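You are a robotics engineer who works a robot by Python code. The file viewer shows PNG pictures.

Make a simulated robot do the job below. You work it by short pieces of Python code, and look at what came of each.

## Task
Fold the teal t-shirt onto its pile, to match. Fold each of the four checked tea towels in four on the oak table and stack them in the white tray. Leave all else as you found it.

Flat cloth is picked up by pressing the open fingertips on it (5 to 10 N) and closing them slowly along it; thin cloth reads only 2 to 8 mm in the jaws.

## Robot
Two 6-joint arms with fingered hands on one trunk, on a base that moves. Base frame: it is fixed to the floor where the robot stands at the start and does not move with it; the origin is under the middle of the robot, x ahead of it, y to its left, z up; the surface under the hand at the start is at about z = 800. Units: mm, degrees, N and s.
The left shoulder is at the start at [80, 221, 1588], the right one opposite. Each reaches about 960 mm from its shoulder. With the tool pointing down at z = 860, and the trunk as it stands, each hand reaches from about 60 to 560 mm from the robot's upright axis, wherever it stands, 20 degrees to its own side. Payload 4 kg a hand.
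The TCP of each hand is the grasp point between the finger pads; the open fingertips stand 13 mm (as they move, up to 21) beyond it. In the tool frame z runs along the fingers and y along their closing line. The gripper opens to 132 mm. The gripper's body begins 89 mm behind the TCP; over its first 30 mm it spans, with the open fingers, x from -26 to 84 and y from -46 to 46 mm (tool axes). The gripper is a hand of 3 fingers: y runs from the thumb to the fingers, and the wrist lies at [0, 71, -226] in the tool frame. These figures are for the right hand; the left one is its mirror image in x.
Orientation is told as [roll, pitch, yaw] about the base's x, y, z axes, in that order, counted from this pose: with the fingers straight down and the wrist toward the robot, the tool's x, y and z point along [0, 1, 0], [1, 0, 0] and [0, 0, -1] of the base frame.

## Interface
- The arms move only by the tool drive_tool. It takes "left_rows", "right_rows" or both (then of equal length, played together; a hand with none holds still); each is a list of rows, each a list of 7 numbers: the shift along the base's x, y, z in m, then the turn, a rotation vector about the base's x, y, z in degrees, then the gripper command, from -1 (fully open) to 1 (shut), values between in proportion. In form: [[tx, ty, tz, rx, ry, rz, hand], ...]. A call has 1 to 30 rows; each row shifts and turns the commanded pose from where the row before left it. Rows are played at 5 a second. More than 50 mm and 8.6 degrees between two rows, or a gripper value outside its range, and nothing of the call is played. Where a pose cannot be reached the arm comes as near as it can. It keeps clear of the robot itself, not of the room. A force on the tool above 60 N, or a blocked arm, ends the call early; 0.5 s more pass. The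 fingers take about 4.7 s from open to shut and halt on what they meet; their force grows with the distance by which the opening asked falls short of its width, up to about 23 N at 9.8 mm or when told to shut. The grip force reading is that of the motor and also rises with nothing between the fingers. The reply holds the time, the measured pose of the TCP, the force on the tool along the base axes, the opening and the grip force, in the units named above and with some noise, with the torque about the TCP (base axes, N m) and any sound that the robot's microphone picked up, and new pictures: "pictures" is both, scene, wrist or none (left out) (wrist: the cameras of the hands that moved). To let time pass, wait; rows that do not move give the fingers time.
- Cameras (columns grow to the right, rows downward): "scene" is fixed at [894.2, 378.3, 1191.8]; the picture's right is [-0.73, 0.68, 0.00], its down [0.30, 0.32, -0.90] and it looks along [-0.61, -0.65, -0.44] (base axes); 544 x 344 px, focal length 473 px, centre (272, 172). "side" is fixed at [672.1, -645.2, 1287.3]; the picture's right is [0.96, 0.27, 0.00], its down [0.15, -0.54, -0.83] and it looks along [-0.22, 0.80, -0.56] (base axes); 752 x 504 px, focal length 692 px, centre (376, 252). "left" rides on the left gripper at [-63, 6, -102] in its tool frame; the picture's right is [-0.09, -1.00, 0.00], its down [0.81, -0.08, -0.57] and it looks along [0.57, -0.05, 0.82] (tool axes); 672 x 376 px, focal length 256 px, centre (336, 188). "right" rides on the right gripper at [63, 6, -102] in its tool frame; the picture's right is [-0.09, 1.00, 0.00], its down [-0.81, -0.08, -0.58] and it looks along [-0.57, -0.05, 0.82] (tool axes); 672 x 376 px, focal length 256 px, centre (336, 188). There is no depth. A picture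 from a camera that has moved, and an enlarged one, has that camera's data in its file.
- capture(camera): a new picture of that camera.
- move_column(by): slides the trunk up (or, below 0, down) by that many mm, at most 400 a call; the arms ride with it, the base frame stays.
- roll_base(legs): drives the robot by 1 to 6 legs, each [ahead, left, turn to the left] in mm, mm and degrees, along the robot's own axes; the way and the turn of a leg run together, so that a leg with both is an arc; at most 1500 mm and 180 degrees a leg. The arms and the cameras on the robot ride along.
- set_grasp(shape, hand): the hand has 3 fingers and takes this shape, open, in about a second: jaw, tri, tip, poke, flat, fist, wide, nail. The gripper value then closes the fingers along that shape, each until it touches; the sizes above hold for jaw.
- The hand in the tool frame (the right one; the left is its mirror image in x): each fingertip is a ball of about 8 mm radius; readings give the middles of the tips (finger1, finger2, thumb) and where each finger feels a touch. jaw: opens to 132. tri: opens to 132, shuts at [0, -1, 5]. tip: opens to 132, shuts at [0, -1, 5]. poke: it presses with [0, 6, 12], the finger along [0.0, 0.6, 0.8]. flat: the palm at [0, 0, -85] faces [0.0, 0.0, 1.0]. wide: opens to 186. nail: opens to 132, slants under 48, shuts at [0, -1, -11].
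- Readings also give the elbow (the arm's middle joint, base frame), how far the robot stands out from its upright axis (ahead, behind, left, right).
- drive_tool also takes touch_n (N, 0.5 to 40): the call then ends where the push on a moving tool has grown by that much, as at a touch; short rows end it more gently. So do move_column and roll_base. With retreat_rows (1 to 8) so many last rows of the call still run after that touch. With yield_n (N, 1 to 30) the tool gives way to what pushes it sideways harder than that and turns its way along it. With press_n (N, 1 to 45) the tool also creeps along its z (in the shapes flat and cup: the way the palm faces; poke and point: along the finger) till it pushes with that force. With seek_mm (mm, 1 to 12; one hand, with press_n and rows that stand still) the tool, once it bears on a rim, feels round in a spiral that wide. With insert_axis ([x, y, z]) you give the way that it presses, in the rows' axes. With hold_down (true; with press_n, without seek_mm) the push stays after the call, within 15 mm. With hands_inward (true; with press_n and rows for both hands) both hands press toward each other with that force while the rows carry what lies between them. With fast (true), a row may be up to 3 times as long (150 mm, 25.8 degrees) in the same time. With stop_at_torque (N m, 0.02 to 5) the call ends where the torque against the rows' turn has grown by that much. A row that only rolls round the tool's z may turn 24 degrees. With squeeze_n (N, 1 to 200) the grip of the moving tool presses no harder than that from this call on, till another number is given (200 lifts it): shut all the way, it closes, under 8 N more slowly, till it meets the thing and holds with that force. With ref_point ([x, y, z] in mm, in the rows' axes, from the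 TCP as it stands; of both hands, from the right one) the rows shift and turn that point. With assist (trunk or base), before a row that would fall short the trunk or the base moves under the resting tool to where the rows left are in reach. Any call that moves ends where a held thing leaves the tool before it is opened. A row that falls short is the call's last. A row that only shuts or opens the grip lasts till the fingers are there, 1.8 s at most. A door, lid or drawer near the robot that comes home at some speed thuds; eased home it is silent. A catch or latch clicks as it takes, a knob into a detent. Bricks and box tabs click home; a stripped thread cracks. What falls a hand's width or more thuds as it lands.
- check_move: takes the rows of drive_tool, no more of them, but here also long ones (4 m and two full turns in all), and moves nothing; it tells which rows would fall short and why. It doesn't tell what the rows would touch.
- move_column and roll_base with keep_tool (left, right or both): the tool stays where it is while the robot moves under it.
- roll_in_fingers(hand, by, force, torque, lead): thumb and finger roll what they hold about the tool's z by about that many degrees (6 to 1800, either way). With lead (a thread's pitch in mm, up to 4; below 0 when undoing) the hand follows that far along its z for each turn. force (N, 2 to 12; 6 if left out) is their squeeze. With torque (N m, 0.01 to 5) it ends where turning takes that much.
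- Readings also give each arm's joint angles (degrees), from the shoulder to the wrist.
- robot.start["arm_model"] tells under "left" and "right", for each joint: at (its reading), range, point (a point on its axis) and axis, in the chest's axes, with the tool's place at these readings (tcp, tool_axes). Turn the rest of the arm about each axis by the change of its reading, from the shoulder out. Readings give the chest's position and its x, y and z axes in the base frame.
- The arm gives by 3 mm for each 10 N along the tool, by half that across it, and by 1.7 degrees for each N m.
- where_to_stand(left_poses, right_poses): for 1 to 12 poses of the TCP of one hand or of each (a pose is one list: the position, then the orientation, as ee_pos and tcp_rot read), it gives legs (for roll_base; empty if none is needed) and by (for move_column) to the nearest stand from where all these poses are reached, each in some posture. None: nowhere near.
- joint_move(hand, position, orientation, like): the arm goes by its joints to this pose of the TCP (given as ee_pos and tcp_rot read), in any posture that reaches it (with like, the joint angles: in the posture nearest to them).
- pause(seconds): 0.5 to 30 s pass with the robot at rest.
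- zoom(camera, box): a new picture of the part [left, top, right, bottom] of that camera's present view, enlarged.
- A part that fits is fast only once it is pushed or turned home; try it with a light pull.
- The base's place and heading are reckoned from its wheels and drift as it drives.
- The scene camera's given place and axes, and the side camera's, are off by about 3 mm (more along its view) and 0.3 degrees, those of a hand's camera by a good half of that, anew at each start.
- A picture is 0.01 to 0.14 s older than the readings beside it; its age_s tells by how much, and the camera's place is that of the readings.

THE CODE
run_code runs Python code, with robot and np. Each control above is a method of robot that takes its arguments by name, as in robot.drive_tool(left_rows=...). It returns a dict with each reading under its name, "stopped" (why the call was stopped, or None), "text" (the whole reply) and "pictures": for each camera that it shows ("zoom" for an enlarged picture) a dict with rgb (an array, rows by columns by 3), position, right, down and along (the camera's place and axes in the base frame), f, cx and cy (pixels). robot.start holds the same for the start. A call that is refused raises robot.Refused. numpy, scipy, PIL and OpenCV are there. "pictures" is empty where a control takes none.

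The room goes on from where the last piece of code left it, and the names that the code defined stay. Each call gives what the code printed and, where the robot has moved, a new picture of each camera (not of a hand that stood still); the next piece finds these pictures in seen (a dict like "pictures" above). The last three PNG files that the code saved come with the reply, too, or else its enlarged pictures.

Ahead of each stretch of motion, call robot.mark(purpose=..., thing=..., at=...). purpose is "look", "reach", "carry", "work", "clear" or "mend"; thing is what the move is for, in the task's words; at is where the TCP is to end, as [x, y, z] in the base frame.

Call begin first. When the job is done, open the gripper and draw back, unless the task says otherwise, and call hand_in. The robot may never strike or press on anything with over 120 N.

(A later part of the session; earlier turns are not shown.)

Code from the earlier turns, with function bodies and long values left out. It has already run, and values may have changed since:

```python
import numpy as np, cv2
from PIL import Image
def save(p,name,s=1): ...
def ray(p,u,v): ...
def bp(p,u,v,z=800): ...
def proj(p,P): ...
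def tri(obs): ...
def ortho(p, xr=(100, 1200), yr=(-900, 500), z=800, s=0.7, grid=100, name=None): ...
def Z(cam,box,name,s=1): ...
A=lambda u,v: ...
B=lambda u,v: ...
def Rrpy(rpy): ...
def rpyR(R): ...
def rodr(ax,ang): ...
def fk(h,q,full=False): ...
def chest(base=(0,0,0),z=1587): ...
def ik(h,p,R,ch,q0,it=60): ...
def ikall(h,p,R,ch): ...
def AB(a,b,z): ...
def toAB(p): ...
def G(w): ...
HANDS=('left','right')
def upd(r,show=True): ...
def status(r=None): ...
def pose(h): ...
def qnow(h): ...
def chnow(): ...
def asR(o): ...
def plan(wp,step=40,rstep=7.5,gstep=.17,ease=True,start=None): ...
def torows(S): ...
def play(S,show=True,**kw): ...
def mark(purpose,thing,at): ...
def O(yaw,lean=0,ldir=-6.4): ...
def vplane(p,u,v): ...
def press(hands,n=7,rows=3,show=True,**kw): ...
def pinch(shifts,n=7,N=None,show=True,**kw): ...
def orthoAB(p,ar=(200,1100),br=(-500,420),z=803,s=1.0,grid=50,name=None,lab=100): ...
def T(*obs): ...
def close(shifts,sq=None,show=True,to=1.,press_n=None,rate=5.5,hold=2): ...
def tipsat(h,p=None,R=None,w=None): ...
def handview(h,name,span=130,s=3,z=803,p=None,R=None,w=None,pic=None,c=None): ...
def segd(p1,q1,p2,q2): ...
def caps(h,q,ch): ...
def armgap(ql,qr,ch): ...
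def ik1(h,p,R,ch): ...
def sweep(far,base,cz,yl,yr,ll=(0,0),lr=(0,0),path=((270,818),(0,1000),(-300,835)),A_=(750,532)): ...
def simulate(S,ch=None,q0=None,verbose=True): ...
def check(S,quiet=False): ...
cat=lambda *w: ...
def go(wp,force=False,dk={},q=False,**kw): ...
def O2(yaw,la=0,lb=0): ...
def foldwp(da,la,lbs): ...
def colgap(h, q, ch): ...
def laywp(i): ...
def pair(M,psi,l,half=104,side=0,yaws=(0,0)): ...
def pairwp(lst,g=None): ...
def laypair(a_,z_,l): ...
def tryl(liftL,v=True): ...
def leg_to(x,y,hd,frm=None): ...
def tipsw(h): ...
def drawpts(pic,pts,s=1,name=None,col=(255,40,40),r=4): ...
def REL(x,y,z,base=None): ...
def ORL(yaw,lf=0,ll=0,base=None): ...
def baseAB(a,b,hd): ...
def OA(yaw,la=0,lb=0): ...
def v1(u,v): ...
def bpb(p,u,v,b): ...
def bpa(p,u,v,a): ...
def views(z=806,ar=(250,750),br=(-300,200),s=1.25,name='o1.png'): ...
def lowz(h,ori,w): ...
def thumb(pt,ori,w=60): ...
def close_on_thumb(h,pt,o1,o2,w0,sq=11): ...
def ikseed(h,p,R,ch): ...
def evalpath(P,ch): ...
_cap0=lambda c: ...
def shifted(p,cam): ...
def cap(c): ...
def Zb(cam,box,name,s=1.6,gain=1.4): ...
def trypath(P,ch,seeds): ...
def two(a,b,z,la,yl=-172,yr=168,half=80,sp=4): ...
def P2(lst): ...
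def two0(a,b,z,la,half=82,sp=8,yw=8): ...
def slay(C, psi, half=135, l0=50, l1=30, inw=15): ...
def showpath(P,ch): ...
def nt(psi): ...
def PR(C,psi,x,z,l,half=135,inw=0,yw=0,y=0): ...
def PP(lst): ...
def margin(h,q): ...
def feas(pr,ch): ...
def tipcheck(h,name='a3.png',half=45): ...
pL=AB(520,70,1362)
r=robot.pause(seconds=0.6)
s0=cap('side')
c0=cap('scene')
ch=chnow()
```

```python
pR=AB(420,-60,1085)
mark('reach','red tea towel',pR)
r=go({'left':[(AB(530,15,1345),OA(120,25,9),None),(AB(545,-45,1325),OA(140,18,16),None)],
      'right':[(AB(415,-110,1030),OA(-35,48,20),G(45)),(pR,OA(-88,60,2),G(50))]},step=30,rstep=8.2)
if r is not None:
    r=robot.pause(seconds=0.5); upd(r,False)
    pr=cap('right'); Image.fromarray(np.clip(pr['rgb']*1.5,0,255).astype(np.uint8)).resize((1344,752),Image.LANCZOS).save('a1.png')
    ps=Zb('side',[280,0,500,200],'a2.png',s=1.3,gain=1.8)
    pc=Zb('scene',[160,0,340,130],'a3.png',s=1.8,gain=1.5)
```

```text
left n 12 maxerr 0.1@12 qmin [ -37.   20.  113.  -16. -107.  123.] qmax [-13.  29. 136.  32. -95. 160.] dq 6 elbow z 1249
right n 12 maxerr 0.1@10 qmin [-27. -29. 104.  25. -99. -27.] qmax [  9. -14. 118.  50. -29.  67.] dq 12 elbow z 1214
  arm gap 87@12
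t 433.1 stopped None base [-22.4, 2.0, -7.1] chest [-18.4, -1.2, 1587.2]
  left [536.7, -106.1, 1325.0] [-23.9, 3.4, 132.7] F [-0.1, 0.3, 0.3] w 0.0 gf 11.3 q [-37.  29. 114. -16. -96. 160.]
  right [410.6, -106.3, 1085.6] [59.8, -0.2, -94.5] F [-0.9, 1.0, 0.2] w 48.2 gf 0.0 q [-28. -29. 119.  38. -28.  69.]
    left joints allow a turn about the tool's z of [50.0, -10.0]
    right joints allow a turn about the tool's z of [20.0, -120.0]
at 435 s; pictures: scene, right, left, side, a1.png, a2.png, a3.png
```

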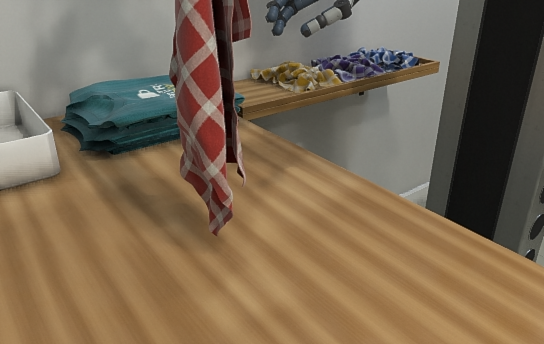

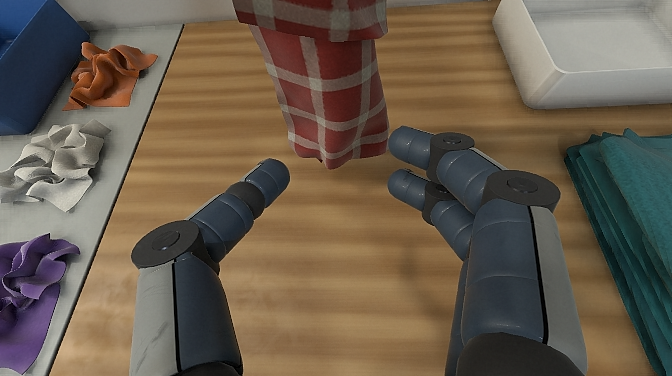

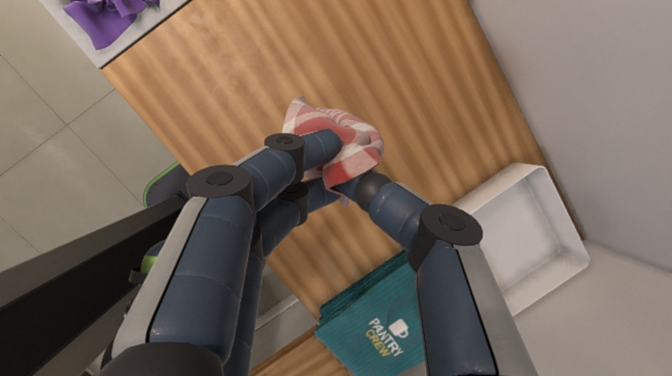

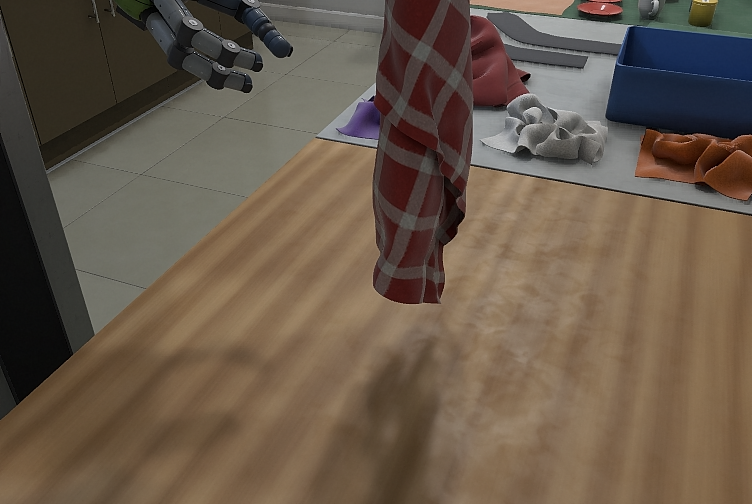

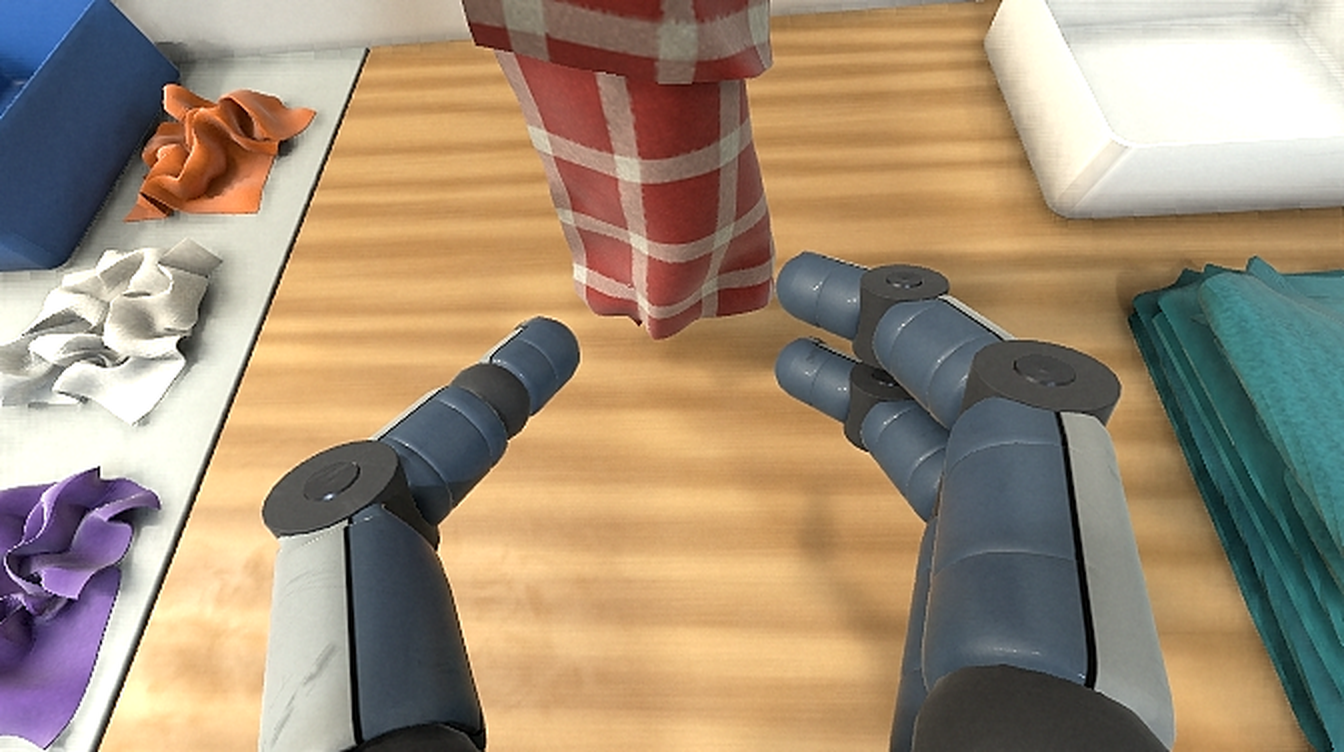

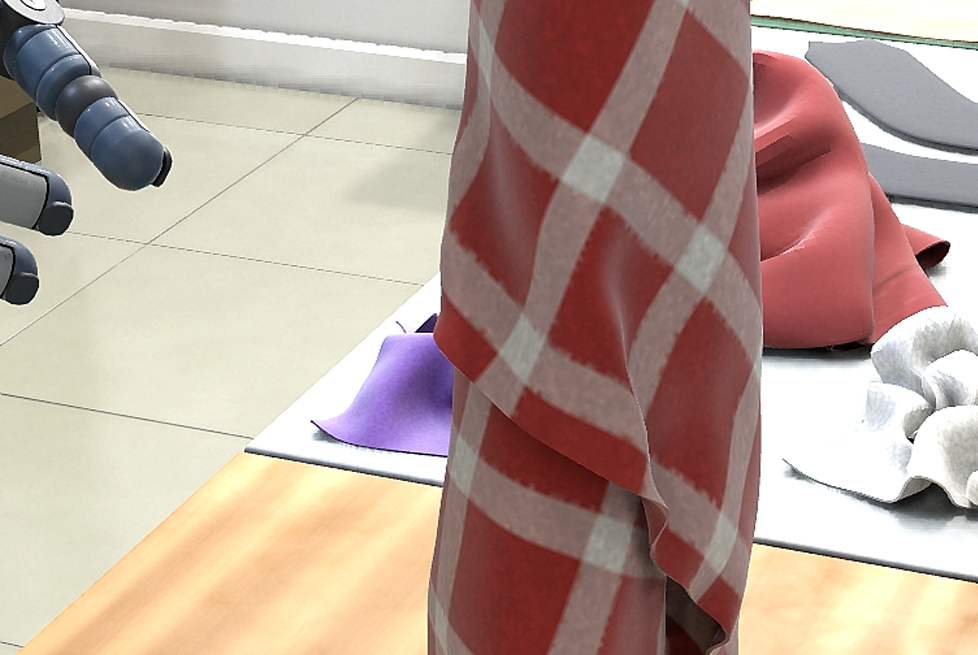

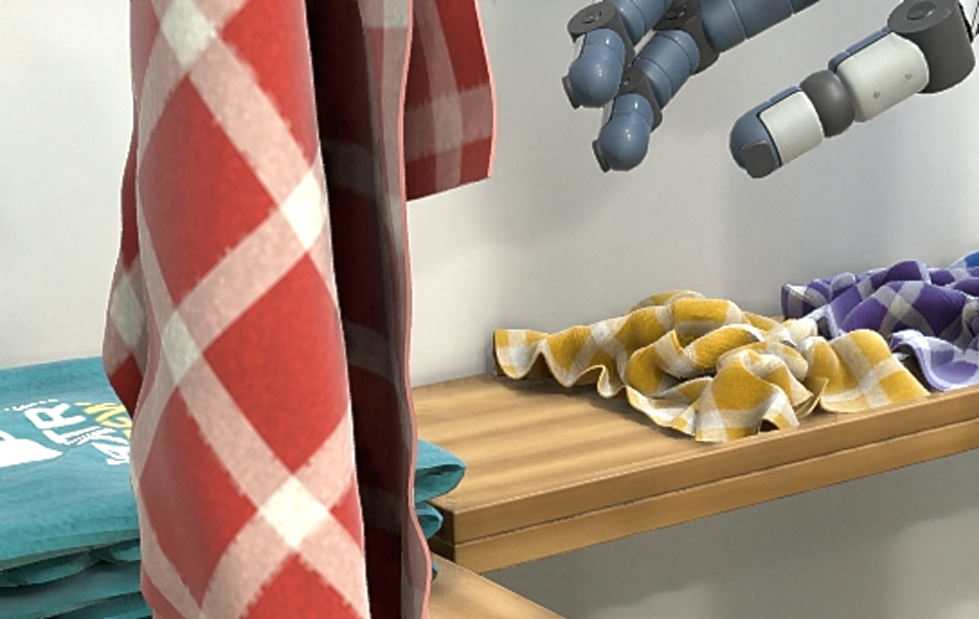

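```python
pr=Zb('right',[220,0,400,100],'a1.png',s=1.6,gain=1.6)
print('B',T((cap('right'),238,22),(pc,493,177)))
print([toAB(t).round(1) for t in tipsat('right')], toAB(np.array(pr['position'])).round())
```

```text
B (array([ 532.5,    2.3, 1089.4]), [(0.5, -1.6), (3.4, 2.5)])
[array([ 431.3,  -91.9, 1093.8]), array([ 419.2,  -92.4, 1073. ]), array([ 422.2,  -26.5, 1083.7])] [ 362.  -67. 1191.]
at 439 s; pictures: a1.png
```

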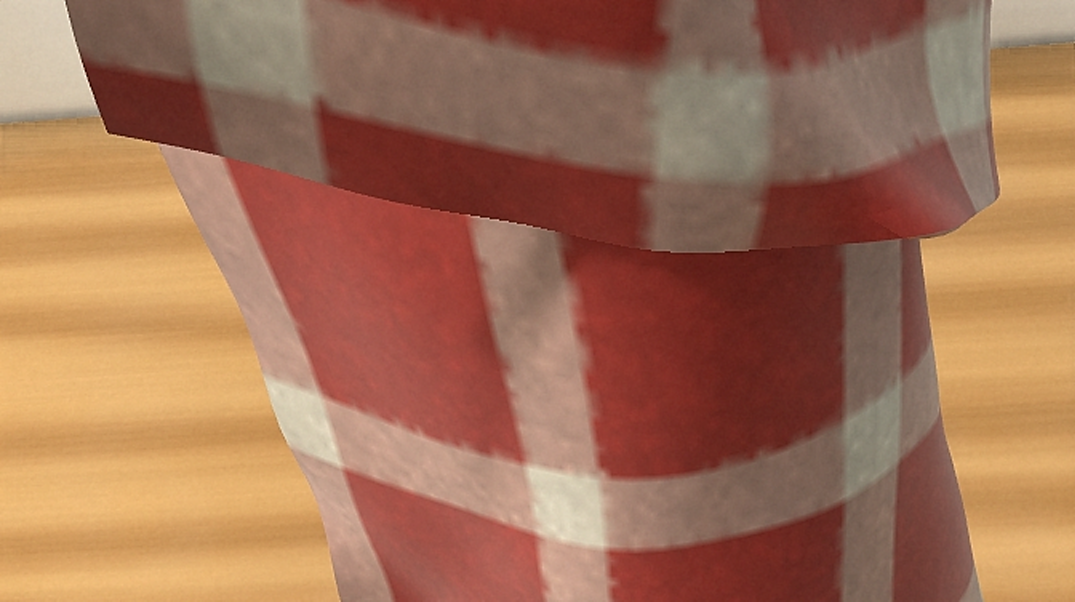

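```python
pc=Zb('scene',[215,0,295,55],'a2.png',s=1.8,gain=1.6)
ps=Zb('side',[350,0,450,140],'a3.png',s=1.2,gain=1.8)
```

```text
at 443 s; pictures: a2.png, a3.png
```

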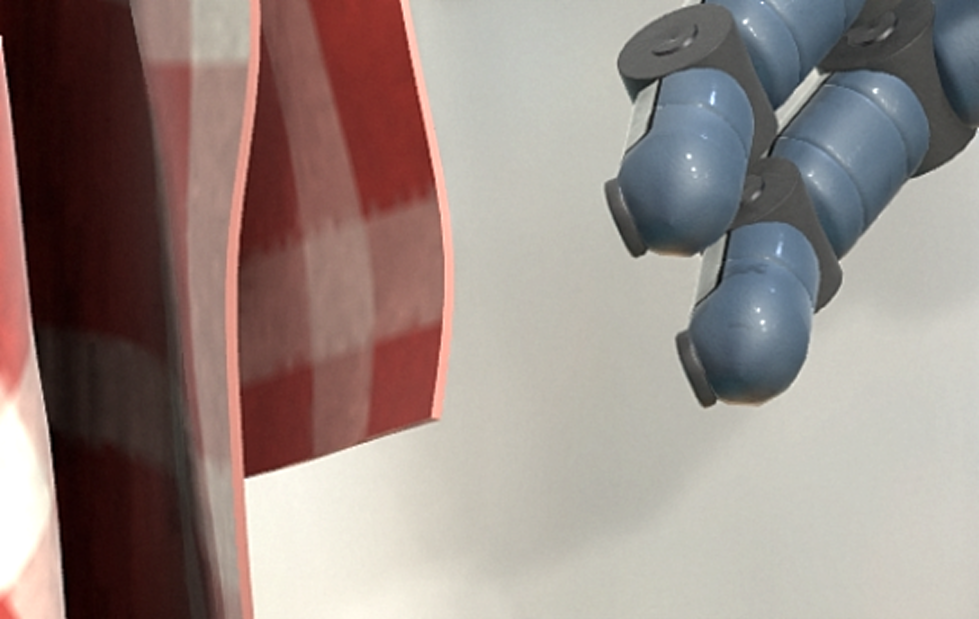

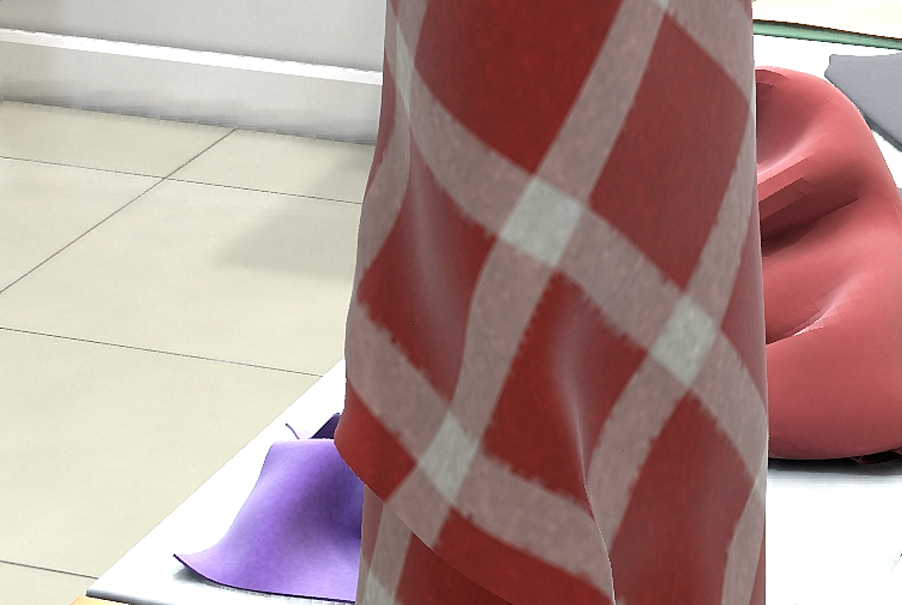

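```python
pr=Zb('right',[220,0,400,100],'a1.png',s=1.6,gain=1.6)
print('B',T((pr,107,132),(pc,437,421)))
print('s1',T((pr,215,154),(pc,368,440)),'s2',T((pr,330,185),(pc,315,457)))
print('edge up',T((pr,86,62),(pc,449,326)))
ch=chnow(); ql=qnow('left'); P=AB(528,-18,1110)
for d in (-10,-20,-30):
  for l in (40,50):
    for ro in (20,35,50):
        n,_=nt(d); R=OA(d-90-ro,l*n[0],l*n[1]); y=toAB(AB(0,0,0)-R[:,1])
        q,e=ik('right',P,R,ch,[-40,-10,110,-10,-45,140])
        print(d,l,ro,'thumb dir',y.round(2),'az %.0f'%np.degrees(np.arctan2(y[1],y[0])),q.round(),'e%.0f'%e,'gap %.0f'%armgap(ql,q,ch),'cam',toAB(P+R@np.array([63,6,-102])).round())
```

```text
B (array([ 533.1,    2.5, 1089.2]), [(3.5, -10.8), (9.1, 6.8)])
s1 (array([ 534.1,   -8.3, 1085.5]), [(4.5, -14.0), (11.5, 9.2)]) s2 (array([ 532.9,  -20.5, 1081.8]), [(4.7, -14.0), (11.2, 9.4)])
edge up (array([ 530.2,    0.5, 1098.1]), [(3.0, -10.7), (8.0, 6.5)])
-10 40 20 thumb dir [0.4 0.9 0.2] az 64 [-30.  -5. 111.   4. -42. 133.] e0 gap 28 cam [ 502.  -41. 1225.]
-10 40 35 thumb dir [0.6 0.7 0.4] az 52 [-33.  -6. 110. -12. -35. 159.] e0 gap 28 cam [ 493.  -53. 1219.]
-10 40 50 thumb dir [0.7 0.5 0.5] az 38 [-31.  -6. 110. -17. -33. 172.] e21 gap 36 cam [ 481.  -63. 1211.]
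-10 50 20 thumb dir [0.4 0.9 0.3] az 67 [-33.  -8. 109.  -5. -30. 135.] e0 gap 33 cam [ 483.  -38. 1219.]
-10 50 35 thumb dir [0.5 0.7 0.4] az 56 [-35.  -9. 107. -30. -24. 171.] e0 gap 31 cam [ 474.  -50. 1212.]
-10 50 50 thumb dir [0.6 0.6 0.6] az 43 [-31. -10. 109. -21. -21. 172.] e33 gap 48 cam [ 465.  -60. 1203.]
-20 40 20 thumb dir [0.6 0.8 0.2] az 54 [-35.  -3. 109. -15. -44. 154.] e0 gap 14 cam [ 498.  -36. 1225.]
-20 40 35 thumb dir [0.7 0.6 0.4] az 42 [-35.  -3. 109. -25. -41. 172.] e12 gap 18 cam [ 487.  -47. 1219.]
-20 40 50 thumb dir [0.8 0.4 0.5] az 28 [-30.  -5. 111. -16. -37. 172.] e52 gap 33 cam [ 474.  -54. 1211.]
-20 50 20 thumb dir [0.5 0.8 0.3] az 57 [-38.  -6. 106. -31. -34. 162.] e0 gap 15 cam [ 480.  -29. 1219.]
-20 50 35 thumb dir [0.6 0.6 0.4] az 46 [-36.  -6. 108. -31. -32. 172.] e26 gap 25 cam [ 470.  -40. 1212.]
-20 50 50 thumb dir [0.7 0.4 0.6] az 33 [-30.  -8. 110. -21. -27. 172.] e63 gap 47 cam [ 458.  -48. 1203.]
-30 40 20 thumb dir [0.7 0.7 0.2] az 44 [-38.  -0. 106. -31. -49. 171.] e0 gap 7 cam [ 496.  -31. 1225.]
-30 40 35 thumb dir [0.8 0.5 0.4] az 32 [-35.  -1. 108. -25. -47. 172.] e41 gap 13 cam [ 483.  -39. 1219.]
-30 40 50 thumb dir [0.8 0.3 0.5] az 18 [-29.  -3. 111. -17. -42. 172.] e83 gap 30 cam [ 469.  -44. 1211.]
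-30 50 20 thumb dir [0.7 0.7 0.3] az 47 [-40.  -2. 104. -39. -43. 172.] e12 gap 6 cam [ 479.  -21. 1219.]
-30 50 35 thumb dir [0.7 0.5 0.4] az 36 [-36.  -3. 108. -32. -40. 172.] e53 gap 18 cam [ 467.  -30. 1212.]
-30 50 50 thumb dir [0.8 0.3 0.6] az 23 [-30.  -6. 110. -22. -34. 172.] e92 gap 38 cam [ 454.  -36. 1203.]
at 447 s; pictures: a1.png
```

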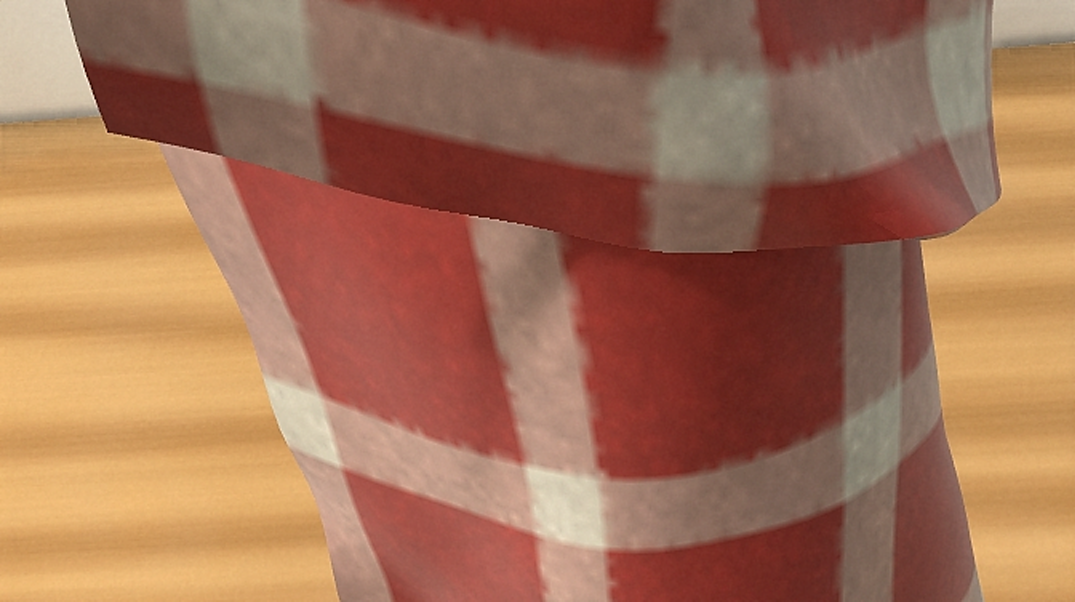

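```python
n,_=nt(-9); Rg=OA(-9-90-32,43*n[0],43*n[1])
pR=AB(528,-10,1113)
print([toAB(t).round(1) for t in tipsat('right',pR,Rg,42)])
mark('reach','red tea towel',pR)
r=go({'right':[(AB(470,-28,1100),OA(-112,50,-2),G(44)),(AB(505,-9,1110),OA(-127,44,-6),G(42)),(pR,Rg,G(42))]},step=20,rstep=7)
if r is not None:
    pr=Zb('right',[200,20,470,220],'a1.png',s=1.5,gain=1.6)
    pc=Zb('scene',[200,0,300,65],'a2.png',s=1.7,gain=1.6)
```

```text
[array([ 522.5,  -40.9, 1105.6]), array([ 509.8,  -26. , 1091.7]), array([ 546.2,   12.9, 1120.9])]
right n 8 maxerr 0.2@8 qmin [-35. -29. 110. -11. -33.  68.] qmax [-28.  -6. 118.  38. -27. 154.] dq 17 elbow z 1210
  arm gap 17@6
t 448.9 stopped None base [-22.4, 2.0, -7.1] chest [-17.4, -0.8, 1587.2]
  left [536.9, -105.5, 1325.1] [-23.9, 3.4, 132.7] F [-0.1, 0.0, 0.4] w 0.0 gf 11.0 q [-37.  29. 114. -16. -96. 160.]
  right [523.8, -69.0, 1112.9] [38.7, 21.2, -129.7] F [-0.9, 1.1, -0.3] w 42.1 gf 0.0 q [-34.  -7. 110. -12. -33. 154.]
    right joints allow a turn about the tool's z of [0.0, -130.0]
at 449 s; pictures: scene, right, side, a1.png, a2.png
```

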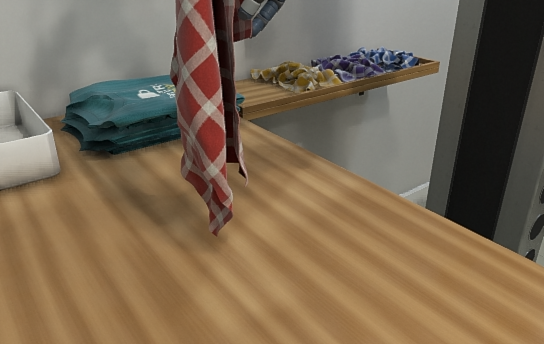

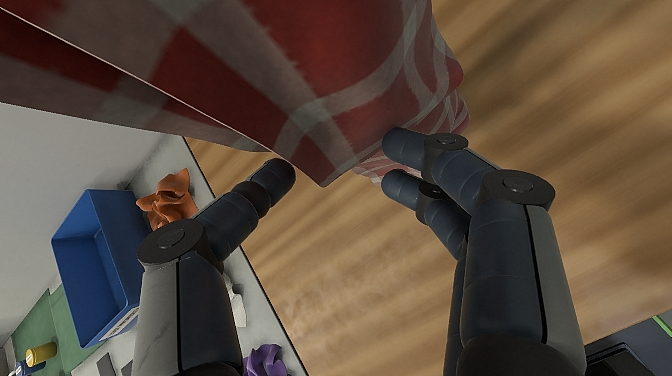

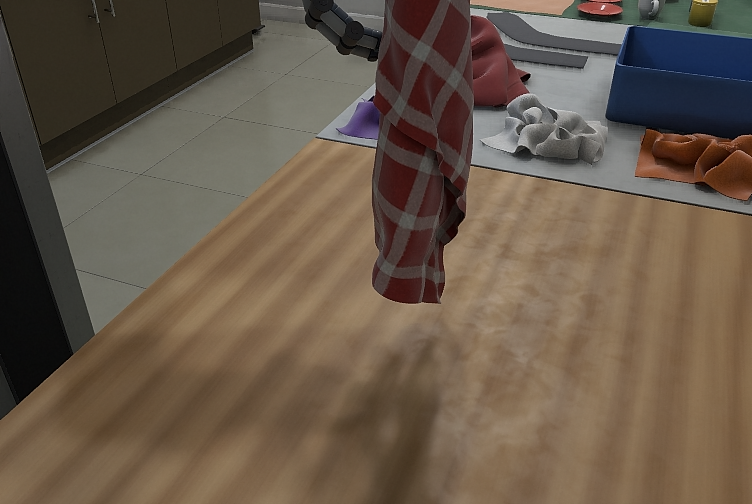

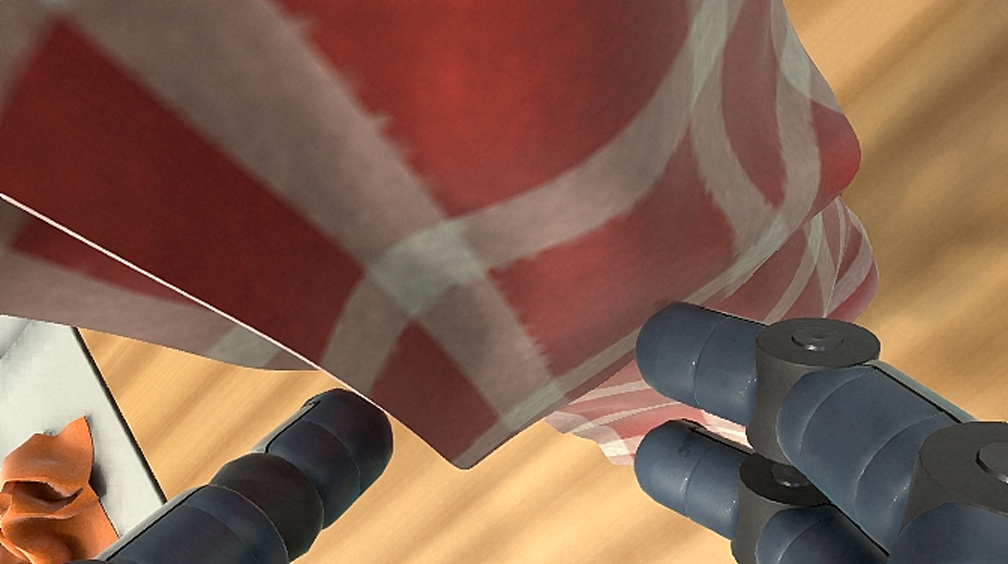

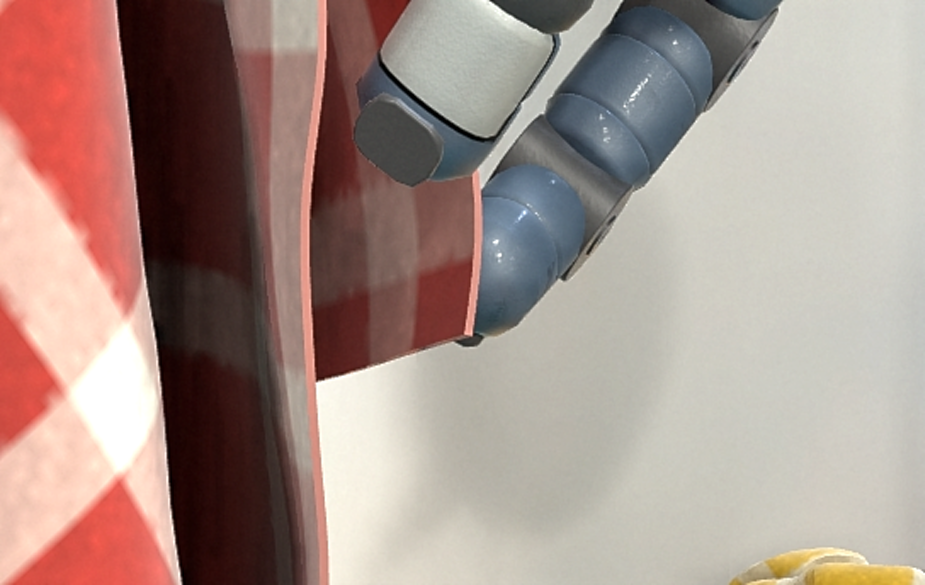

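```python
r=close({'right':AB(-1,-11,-3)-AB(0,0,0)},sq=11)
pr=Zb('right',[200,20,470,220],'a1.png',s=1.4,gain=1.6)
pc=Zb('scene',[200,0,300,65],'a2.png',s=1.5,gain=1.6)
```

```text
t 455.6 stopped None base [-22.4, 2.0, -7.1] chest [-17.6, -0.8, 1587.2]
  left [536.9, -105.5, 1325.1] [-23.9, 3.4, 132.7] F [0.2, 0.2, 0.4] w 0.0 gf 11.7 q [-37.  29. 114. -16. -96. 160.]
  right [521.6, -79.5, 1110.0] [38.7, 21.3, -129.7] F [-0.2, 1.4, -0.2] w 0.0 gf 10.9 q [-32.  -8. 111. -10. -32. 152.]
    left_mean force [-0.06, 0.24, 0.27]
    right_mean force [-0.52, 1.21, -0.25]
    right joints allow a turn about the tool's z of [10.0, -130.0]
  tips right [[12.1, 4.5, 5.9], [-12.2, 7.9, 6.9], [-0.4, -7.5, 5.1]]
at 456 s; pictures: scene, right, side, a1.png, a2.png
```

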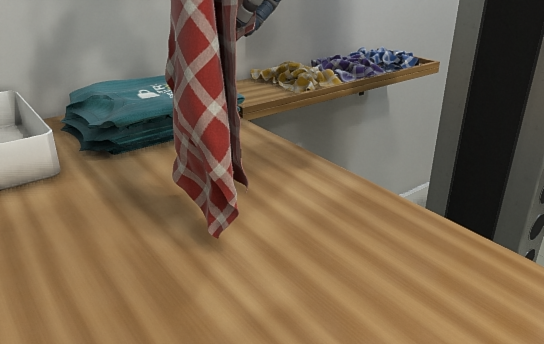

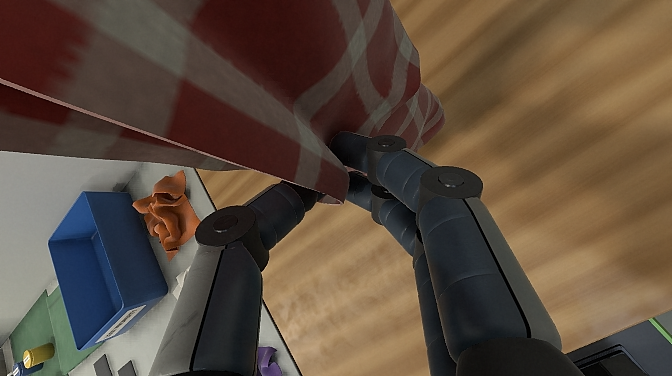

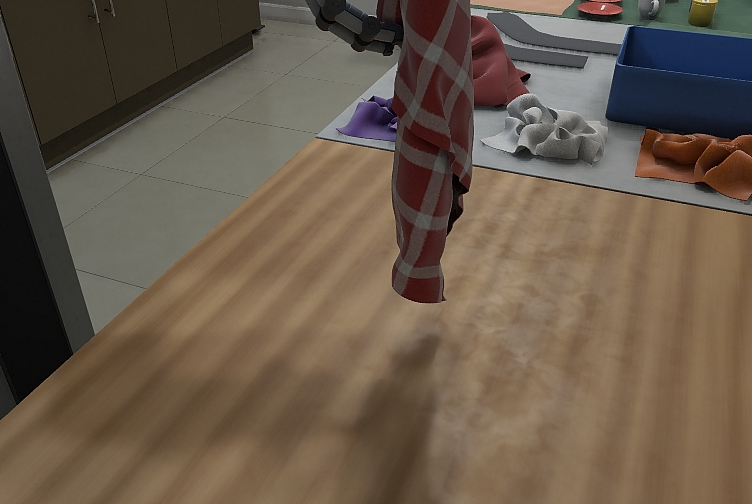

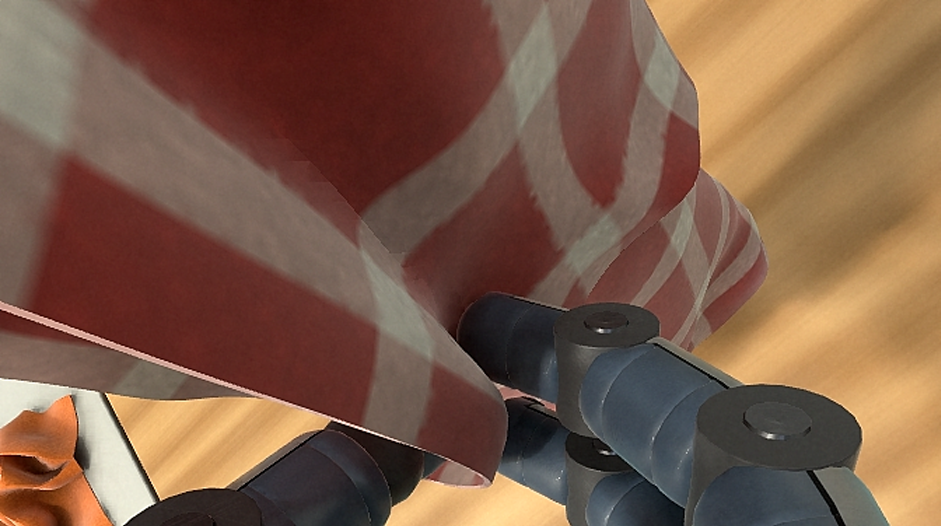

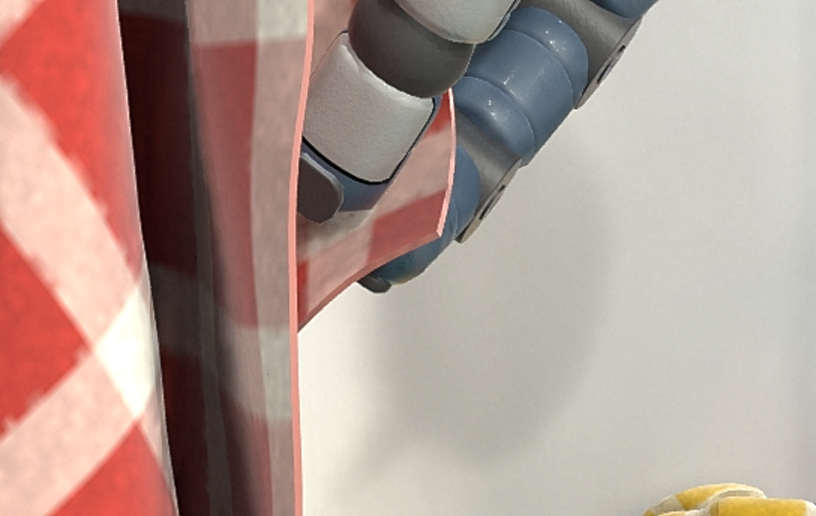

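```python
mark('work','red tea towel',AB(480,-125,1275))
r=go({'left':[(AB(550,-10,1315),OA(115,25,8),None),(AB(530,50,1290),OA(70,45,0),None),(AB(500,100,1280),OA(30,60,-8),None),(AB(480,125,1275),OA(0,68,-12),None)],
      'right':[(AB(495,-55,1110),OA(-100,48,0),None),(AB(485,-100,1140),OA(-55,55,10),None),(AB(485,-125,1220),OA(-20,66,12),None),(AB(480,-125,1275),OA(0,68,12),None)]},step=30,rstep=8.2)
```

```text
left n 19 maxerr 0.0@0 qmin [ -37.  -10.  113.  -16. -108.   10.] qmax [-10.  29. 144.  28. -95. 160.] dq 10 elbow z 1211
right n 19 maxerr 0.1@4 qmin [ -32.  -16.  110.   -9. -104.   11.] qmax [ -7.  -8. 143.  40. -32. 151.] dq 18 elbow z 1211
  arm gap 34@0
t 461.3 stopped None base [-22.4, 2.0, -7.1] chest [-18.7, 0.2, 1587.2]
  left [491.2, 71.5, 1275.0] [-24.4, -66.9, 10.1] F [-0.8, -3.3, 2.1] w 0.0 gf 11.3 q [ -11.  -11.  145.    6. -104.   11.]
  right [462.8, -177.8, 1274.6] [24.6, -66.9, -23.1] F [-0.9, 3.1, 0.1] w 0.0 gf 11.1 q [ -14.  -10.  144.    5. -104.   12.]
    left joints allow a turn about the tool's z of [180.0, -150.0]
    right joints allow a turn about the tool's z of [150.0, -190.0]
at 461 s; pictures: scene, right, left, side
```

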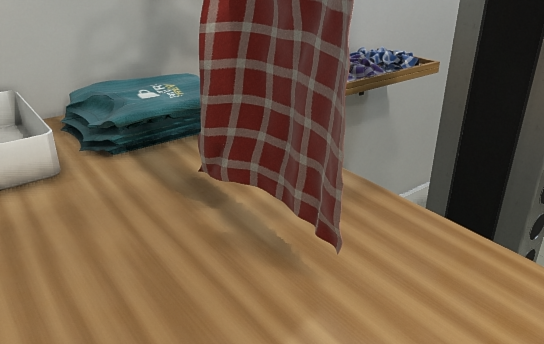

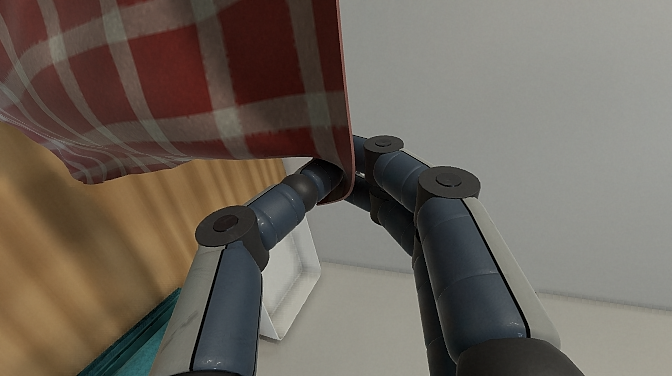

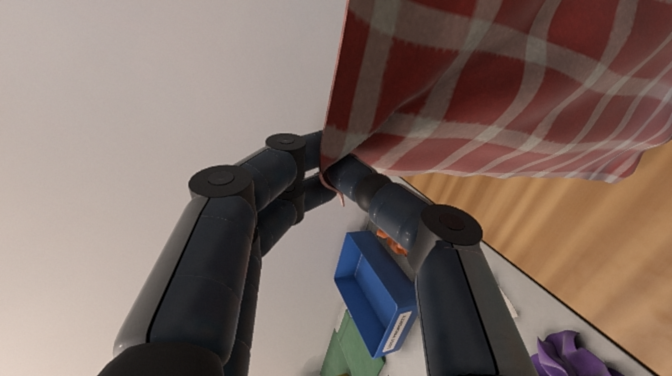

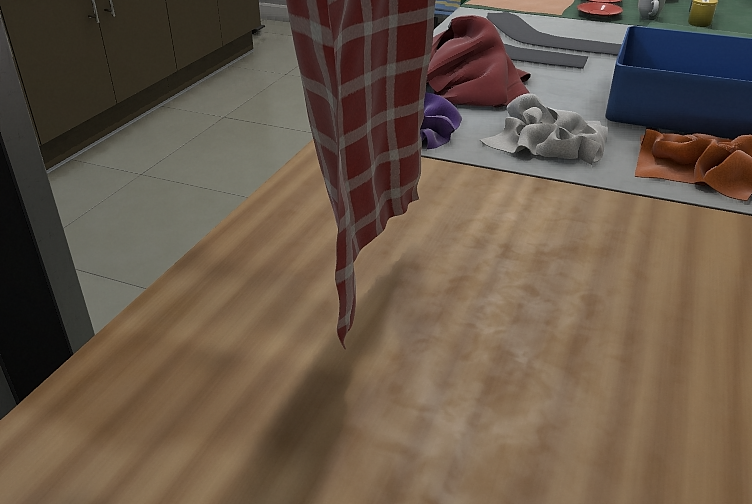

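```python
ps=Zb('side',[260,140,500,370],'a1.png',s=1.4,gain=1.8)
pc=Zb('scene',[170,120,380,270],'a2.png',s=1.9,gain=1.6)
s0=cap('side');c0=cap('scene')
print(T((s0,345,349),(c0,199,170)),T((s0,418,199),(c0,338,254)))
```

```text
(array([ 534.7, -152.3,  859.2]), [(-1.2, -1.1), (-0.7, 0.6)]) (array([506.1, 138.3, 854.4]), [(0.1, 0.1), (0.1, -0.1)])
at 466 s; pictures: a1.png, a2.png
```

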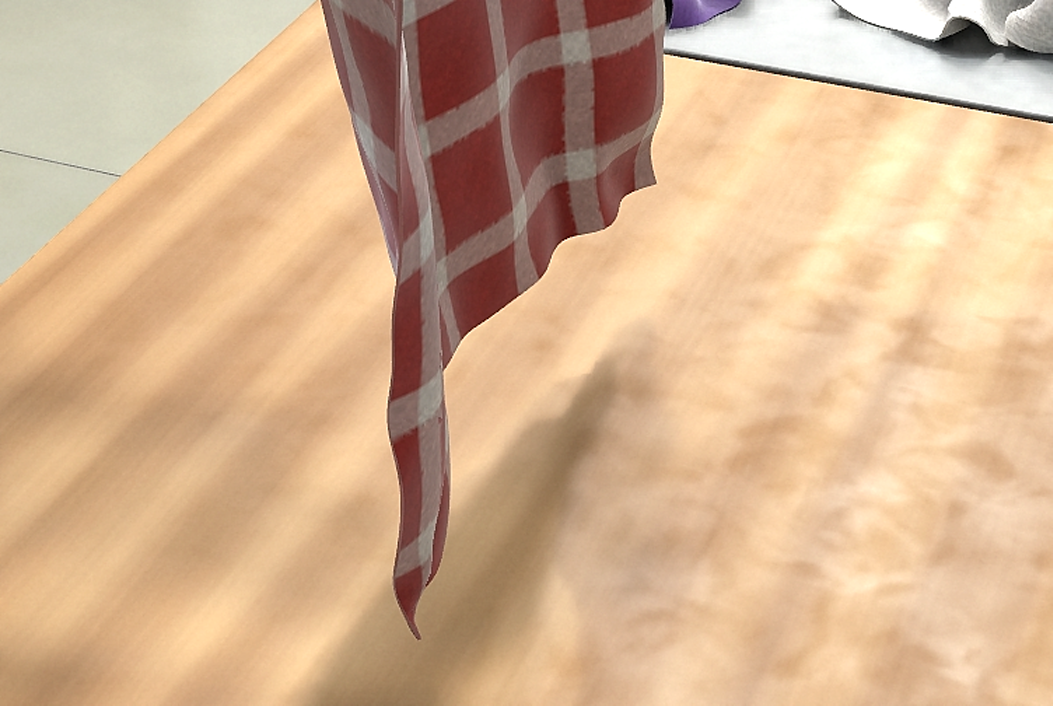

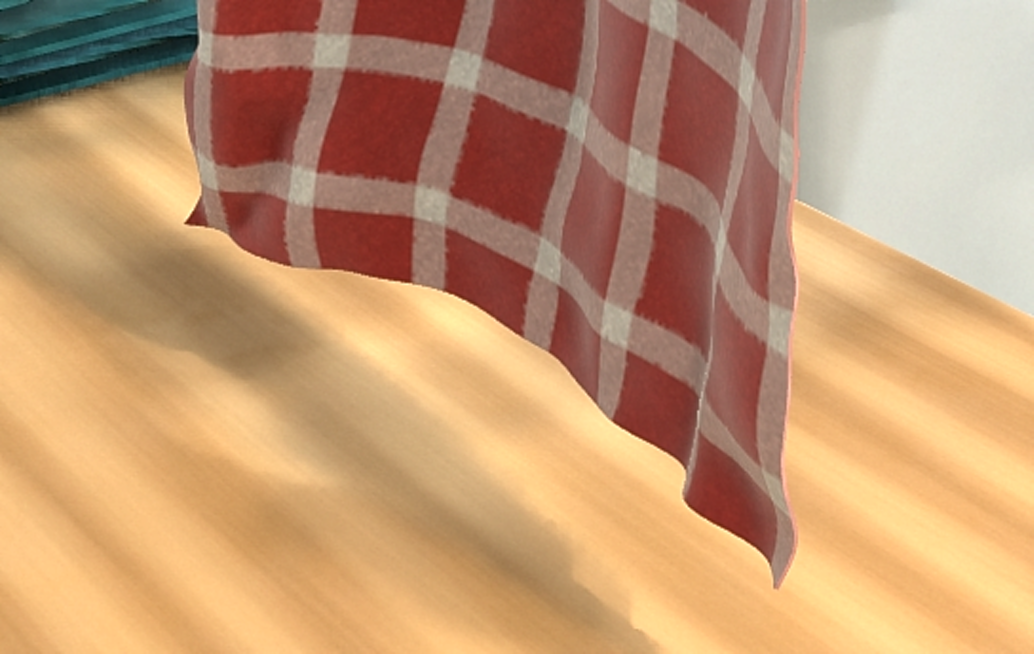

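```python
def W(lst,b=0,half=123.5,inw=11,g=None,psi=0):
    prs=[PR((0,b),psi,a,z,l,half=half,inw=inw) for a,z,l in lst]
    return {h:[(x[h][0],x[h][1],g) for x in prs] for h in HANDS}
mark('work','red tea towel',AB(720,-123,1020))
r=go(W([(445,1250,65),(480,1219,62),(540,1191,58),(612,1134,52),(720,1020,42)]),step=24)
views(z=803,ar=(380,830),br=(-230,230),s=1.3)
```

```text
left n 18 maxerr 0.0@17 qmin [ -13.  -16.   56.    4. -104.    1.] qmax [ -4.  31. 146.  10. -85.  12.] dq 9 elbow z 1210
right n 18 maxerr 0.0@17 qmin [ -16.  -15.   54.    4. -104.    1.] qmax [ -6.  32. 145.  10. -84.  13.] dq 9 elbow z 1211
  arm gap 102@3
t 470.3 stopped None base [-22.4, 2.0, -7.1] chest [-15.4, -0.2, 1587.2]
  left [728.6, 42.9, 1020.1] [-13.8, -41.8, -1.1] F [-0.8, -0.8, 1.3] w 0.0 gf 10.5 q [ -4.  29.  60.  10. -86.   1.]
  right [700.7, -203.3, 1020.4] [13.3, -41.9, -11.4] F [-0.2, 2.1, 0.1] w 0.0 gf 10.9 q [ -6.  30.  58.  10. -85.   1.]
    left joints allow a turn about the tool's z of [170.0, -170.0]
    right joints allow a turn about the tool's z of [170.0, -170.0]
at 471 s; pictures: scene, right, left, side, o1.png
```

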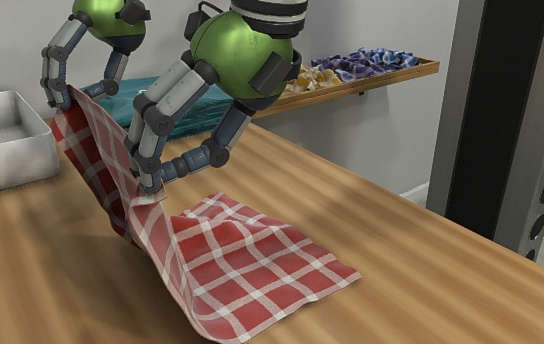

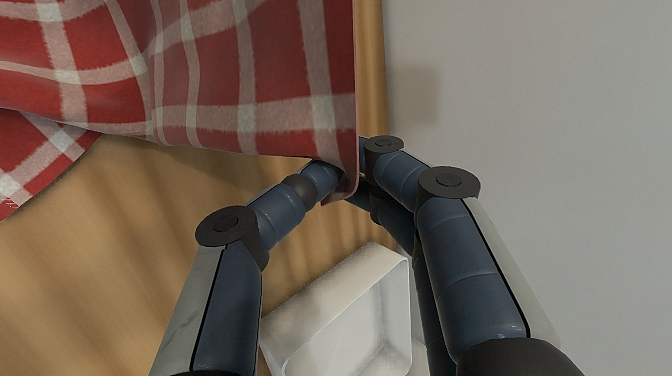

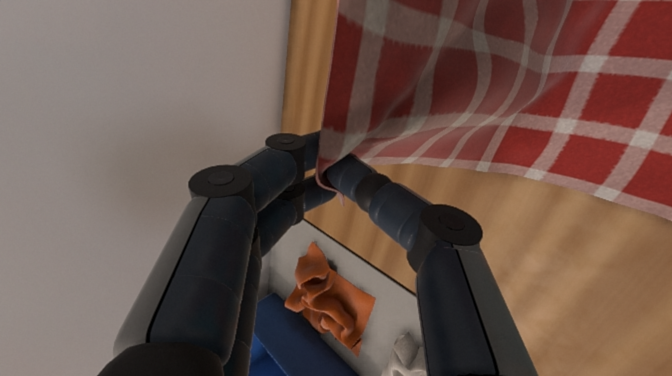

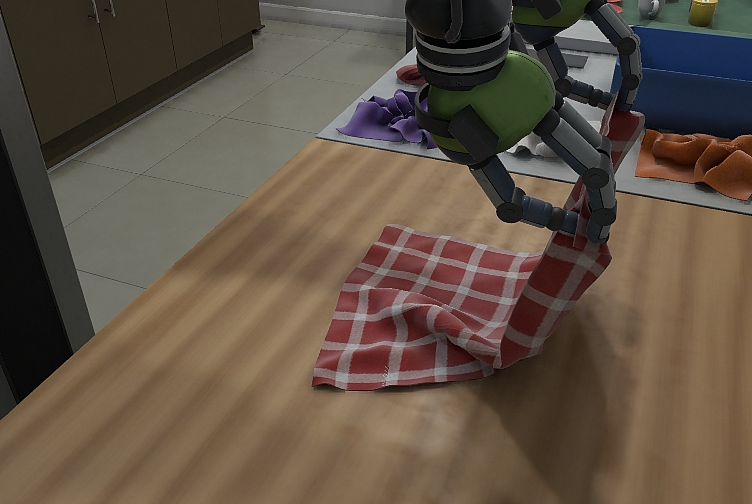

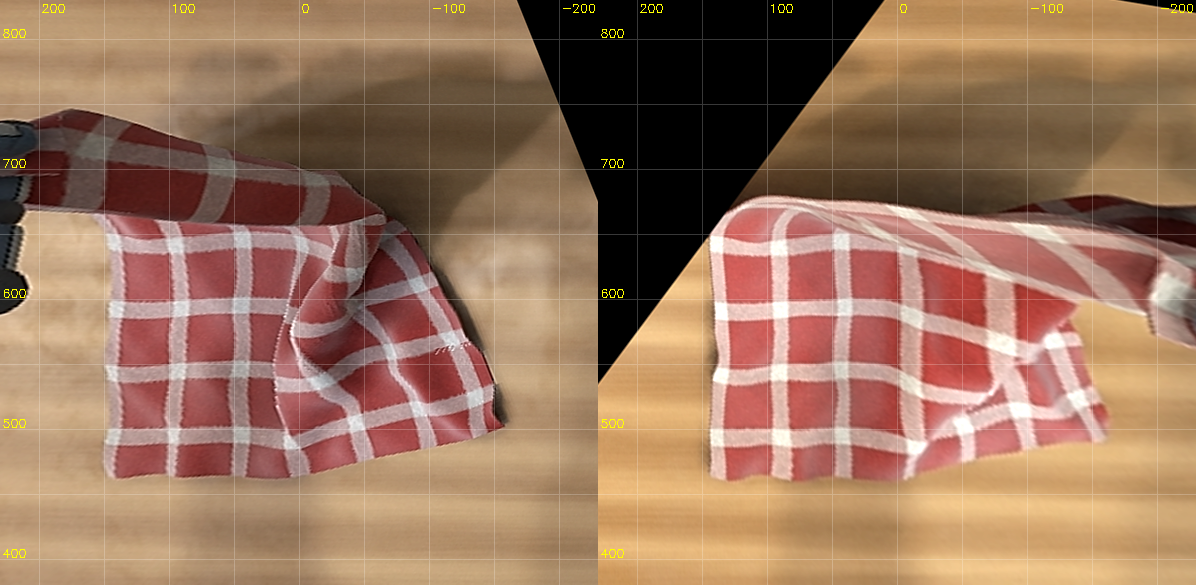

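```python
mark('work','red tea towel',AB(905,-123,858))
r=robot.roll_base(legs=[leg_to(*baseAB(165,0,-6.4))],keep_tool='both'); upd(r)
r=go(W([(810,945,44),(905,860,44)],half=124.5),step=24)
views(z=803,ar=(420,950),br=(-230,230),s=1.2)
```

```text
t 474.9 stopped None base [174.0, -18.3, -6.9] chest [173.7, -21.7, 1587.2]
  left [733.8, 38.7, 1019.8] [-13.7, -41.7, -1.7] F [-0.6, -1.6, 1.5] w 0.0 gf 11.0 q [ -8.  -1. 100.  10. -96.   5.]
  right [705.4, -206.9, 1020.6] [13.5, -41.6, -11.6] F [0.3, 1.2, 0.4] w 0.0 gf 11.1 q [ -8.  -1. 100.  10. -96.   6.]
left n 12 maxerr 38.4@12 qmin [ -8.  -0.  16.  10. -96.  -6.] qmax [ -5.  39. 100.  13. -50.   5.] dq 23 elbow z 1212
right n 12 maxerr 43.6@12 qmin [ -8.  -0.   7.  10. -96.  -6.] qmax [ -6.  43. 100.  13. -46.   6.] dq 29 elbow z 1212
  arm gap 108@0
NOT PLAYED
left hand would fall short: row 11, 12 (row 11: the arm is stretched; short by 23.0 mm and 0.0 degrees; the last pose is in reach with the trunk moved by -150.0 mm; with assist the robot looks for a place from which the rows are in reach)
right hand would fall short: row 10, 11, 12 (row 10: the arm is stretched; short by 4.0 mm and 0.0 degrees; the last pose is in reach with the trunk moved by -150.0 mm; with assist the robot looks for a place from which the rows are in reach)
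at 475 s; pictures: scene, right, left, side, o1.png
```

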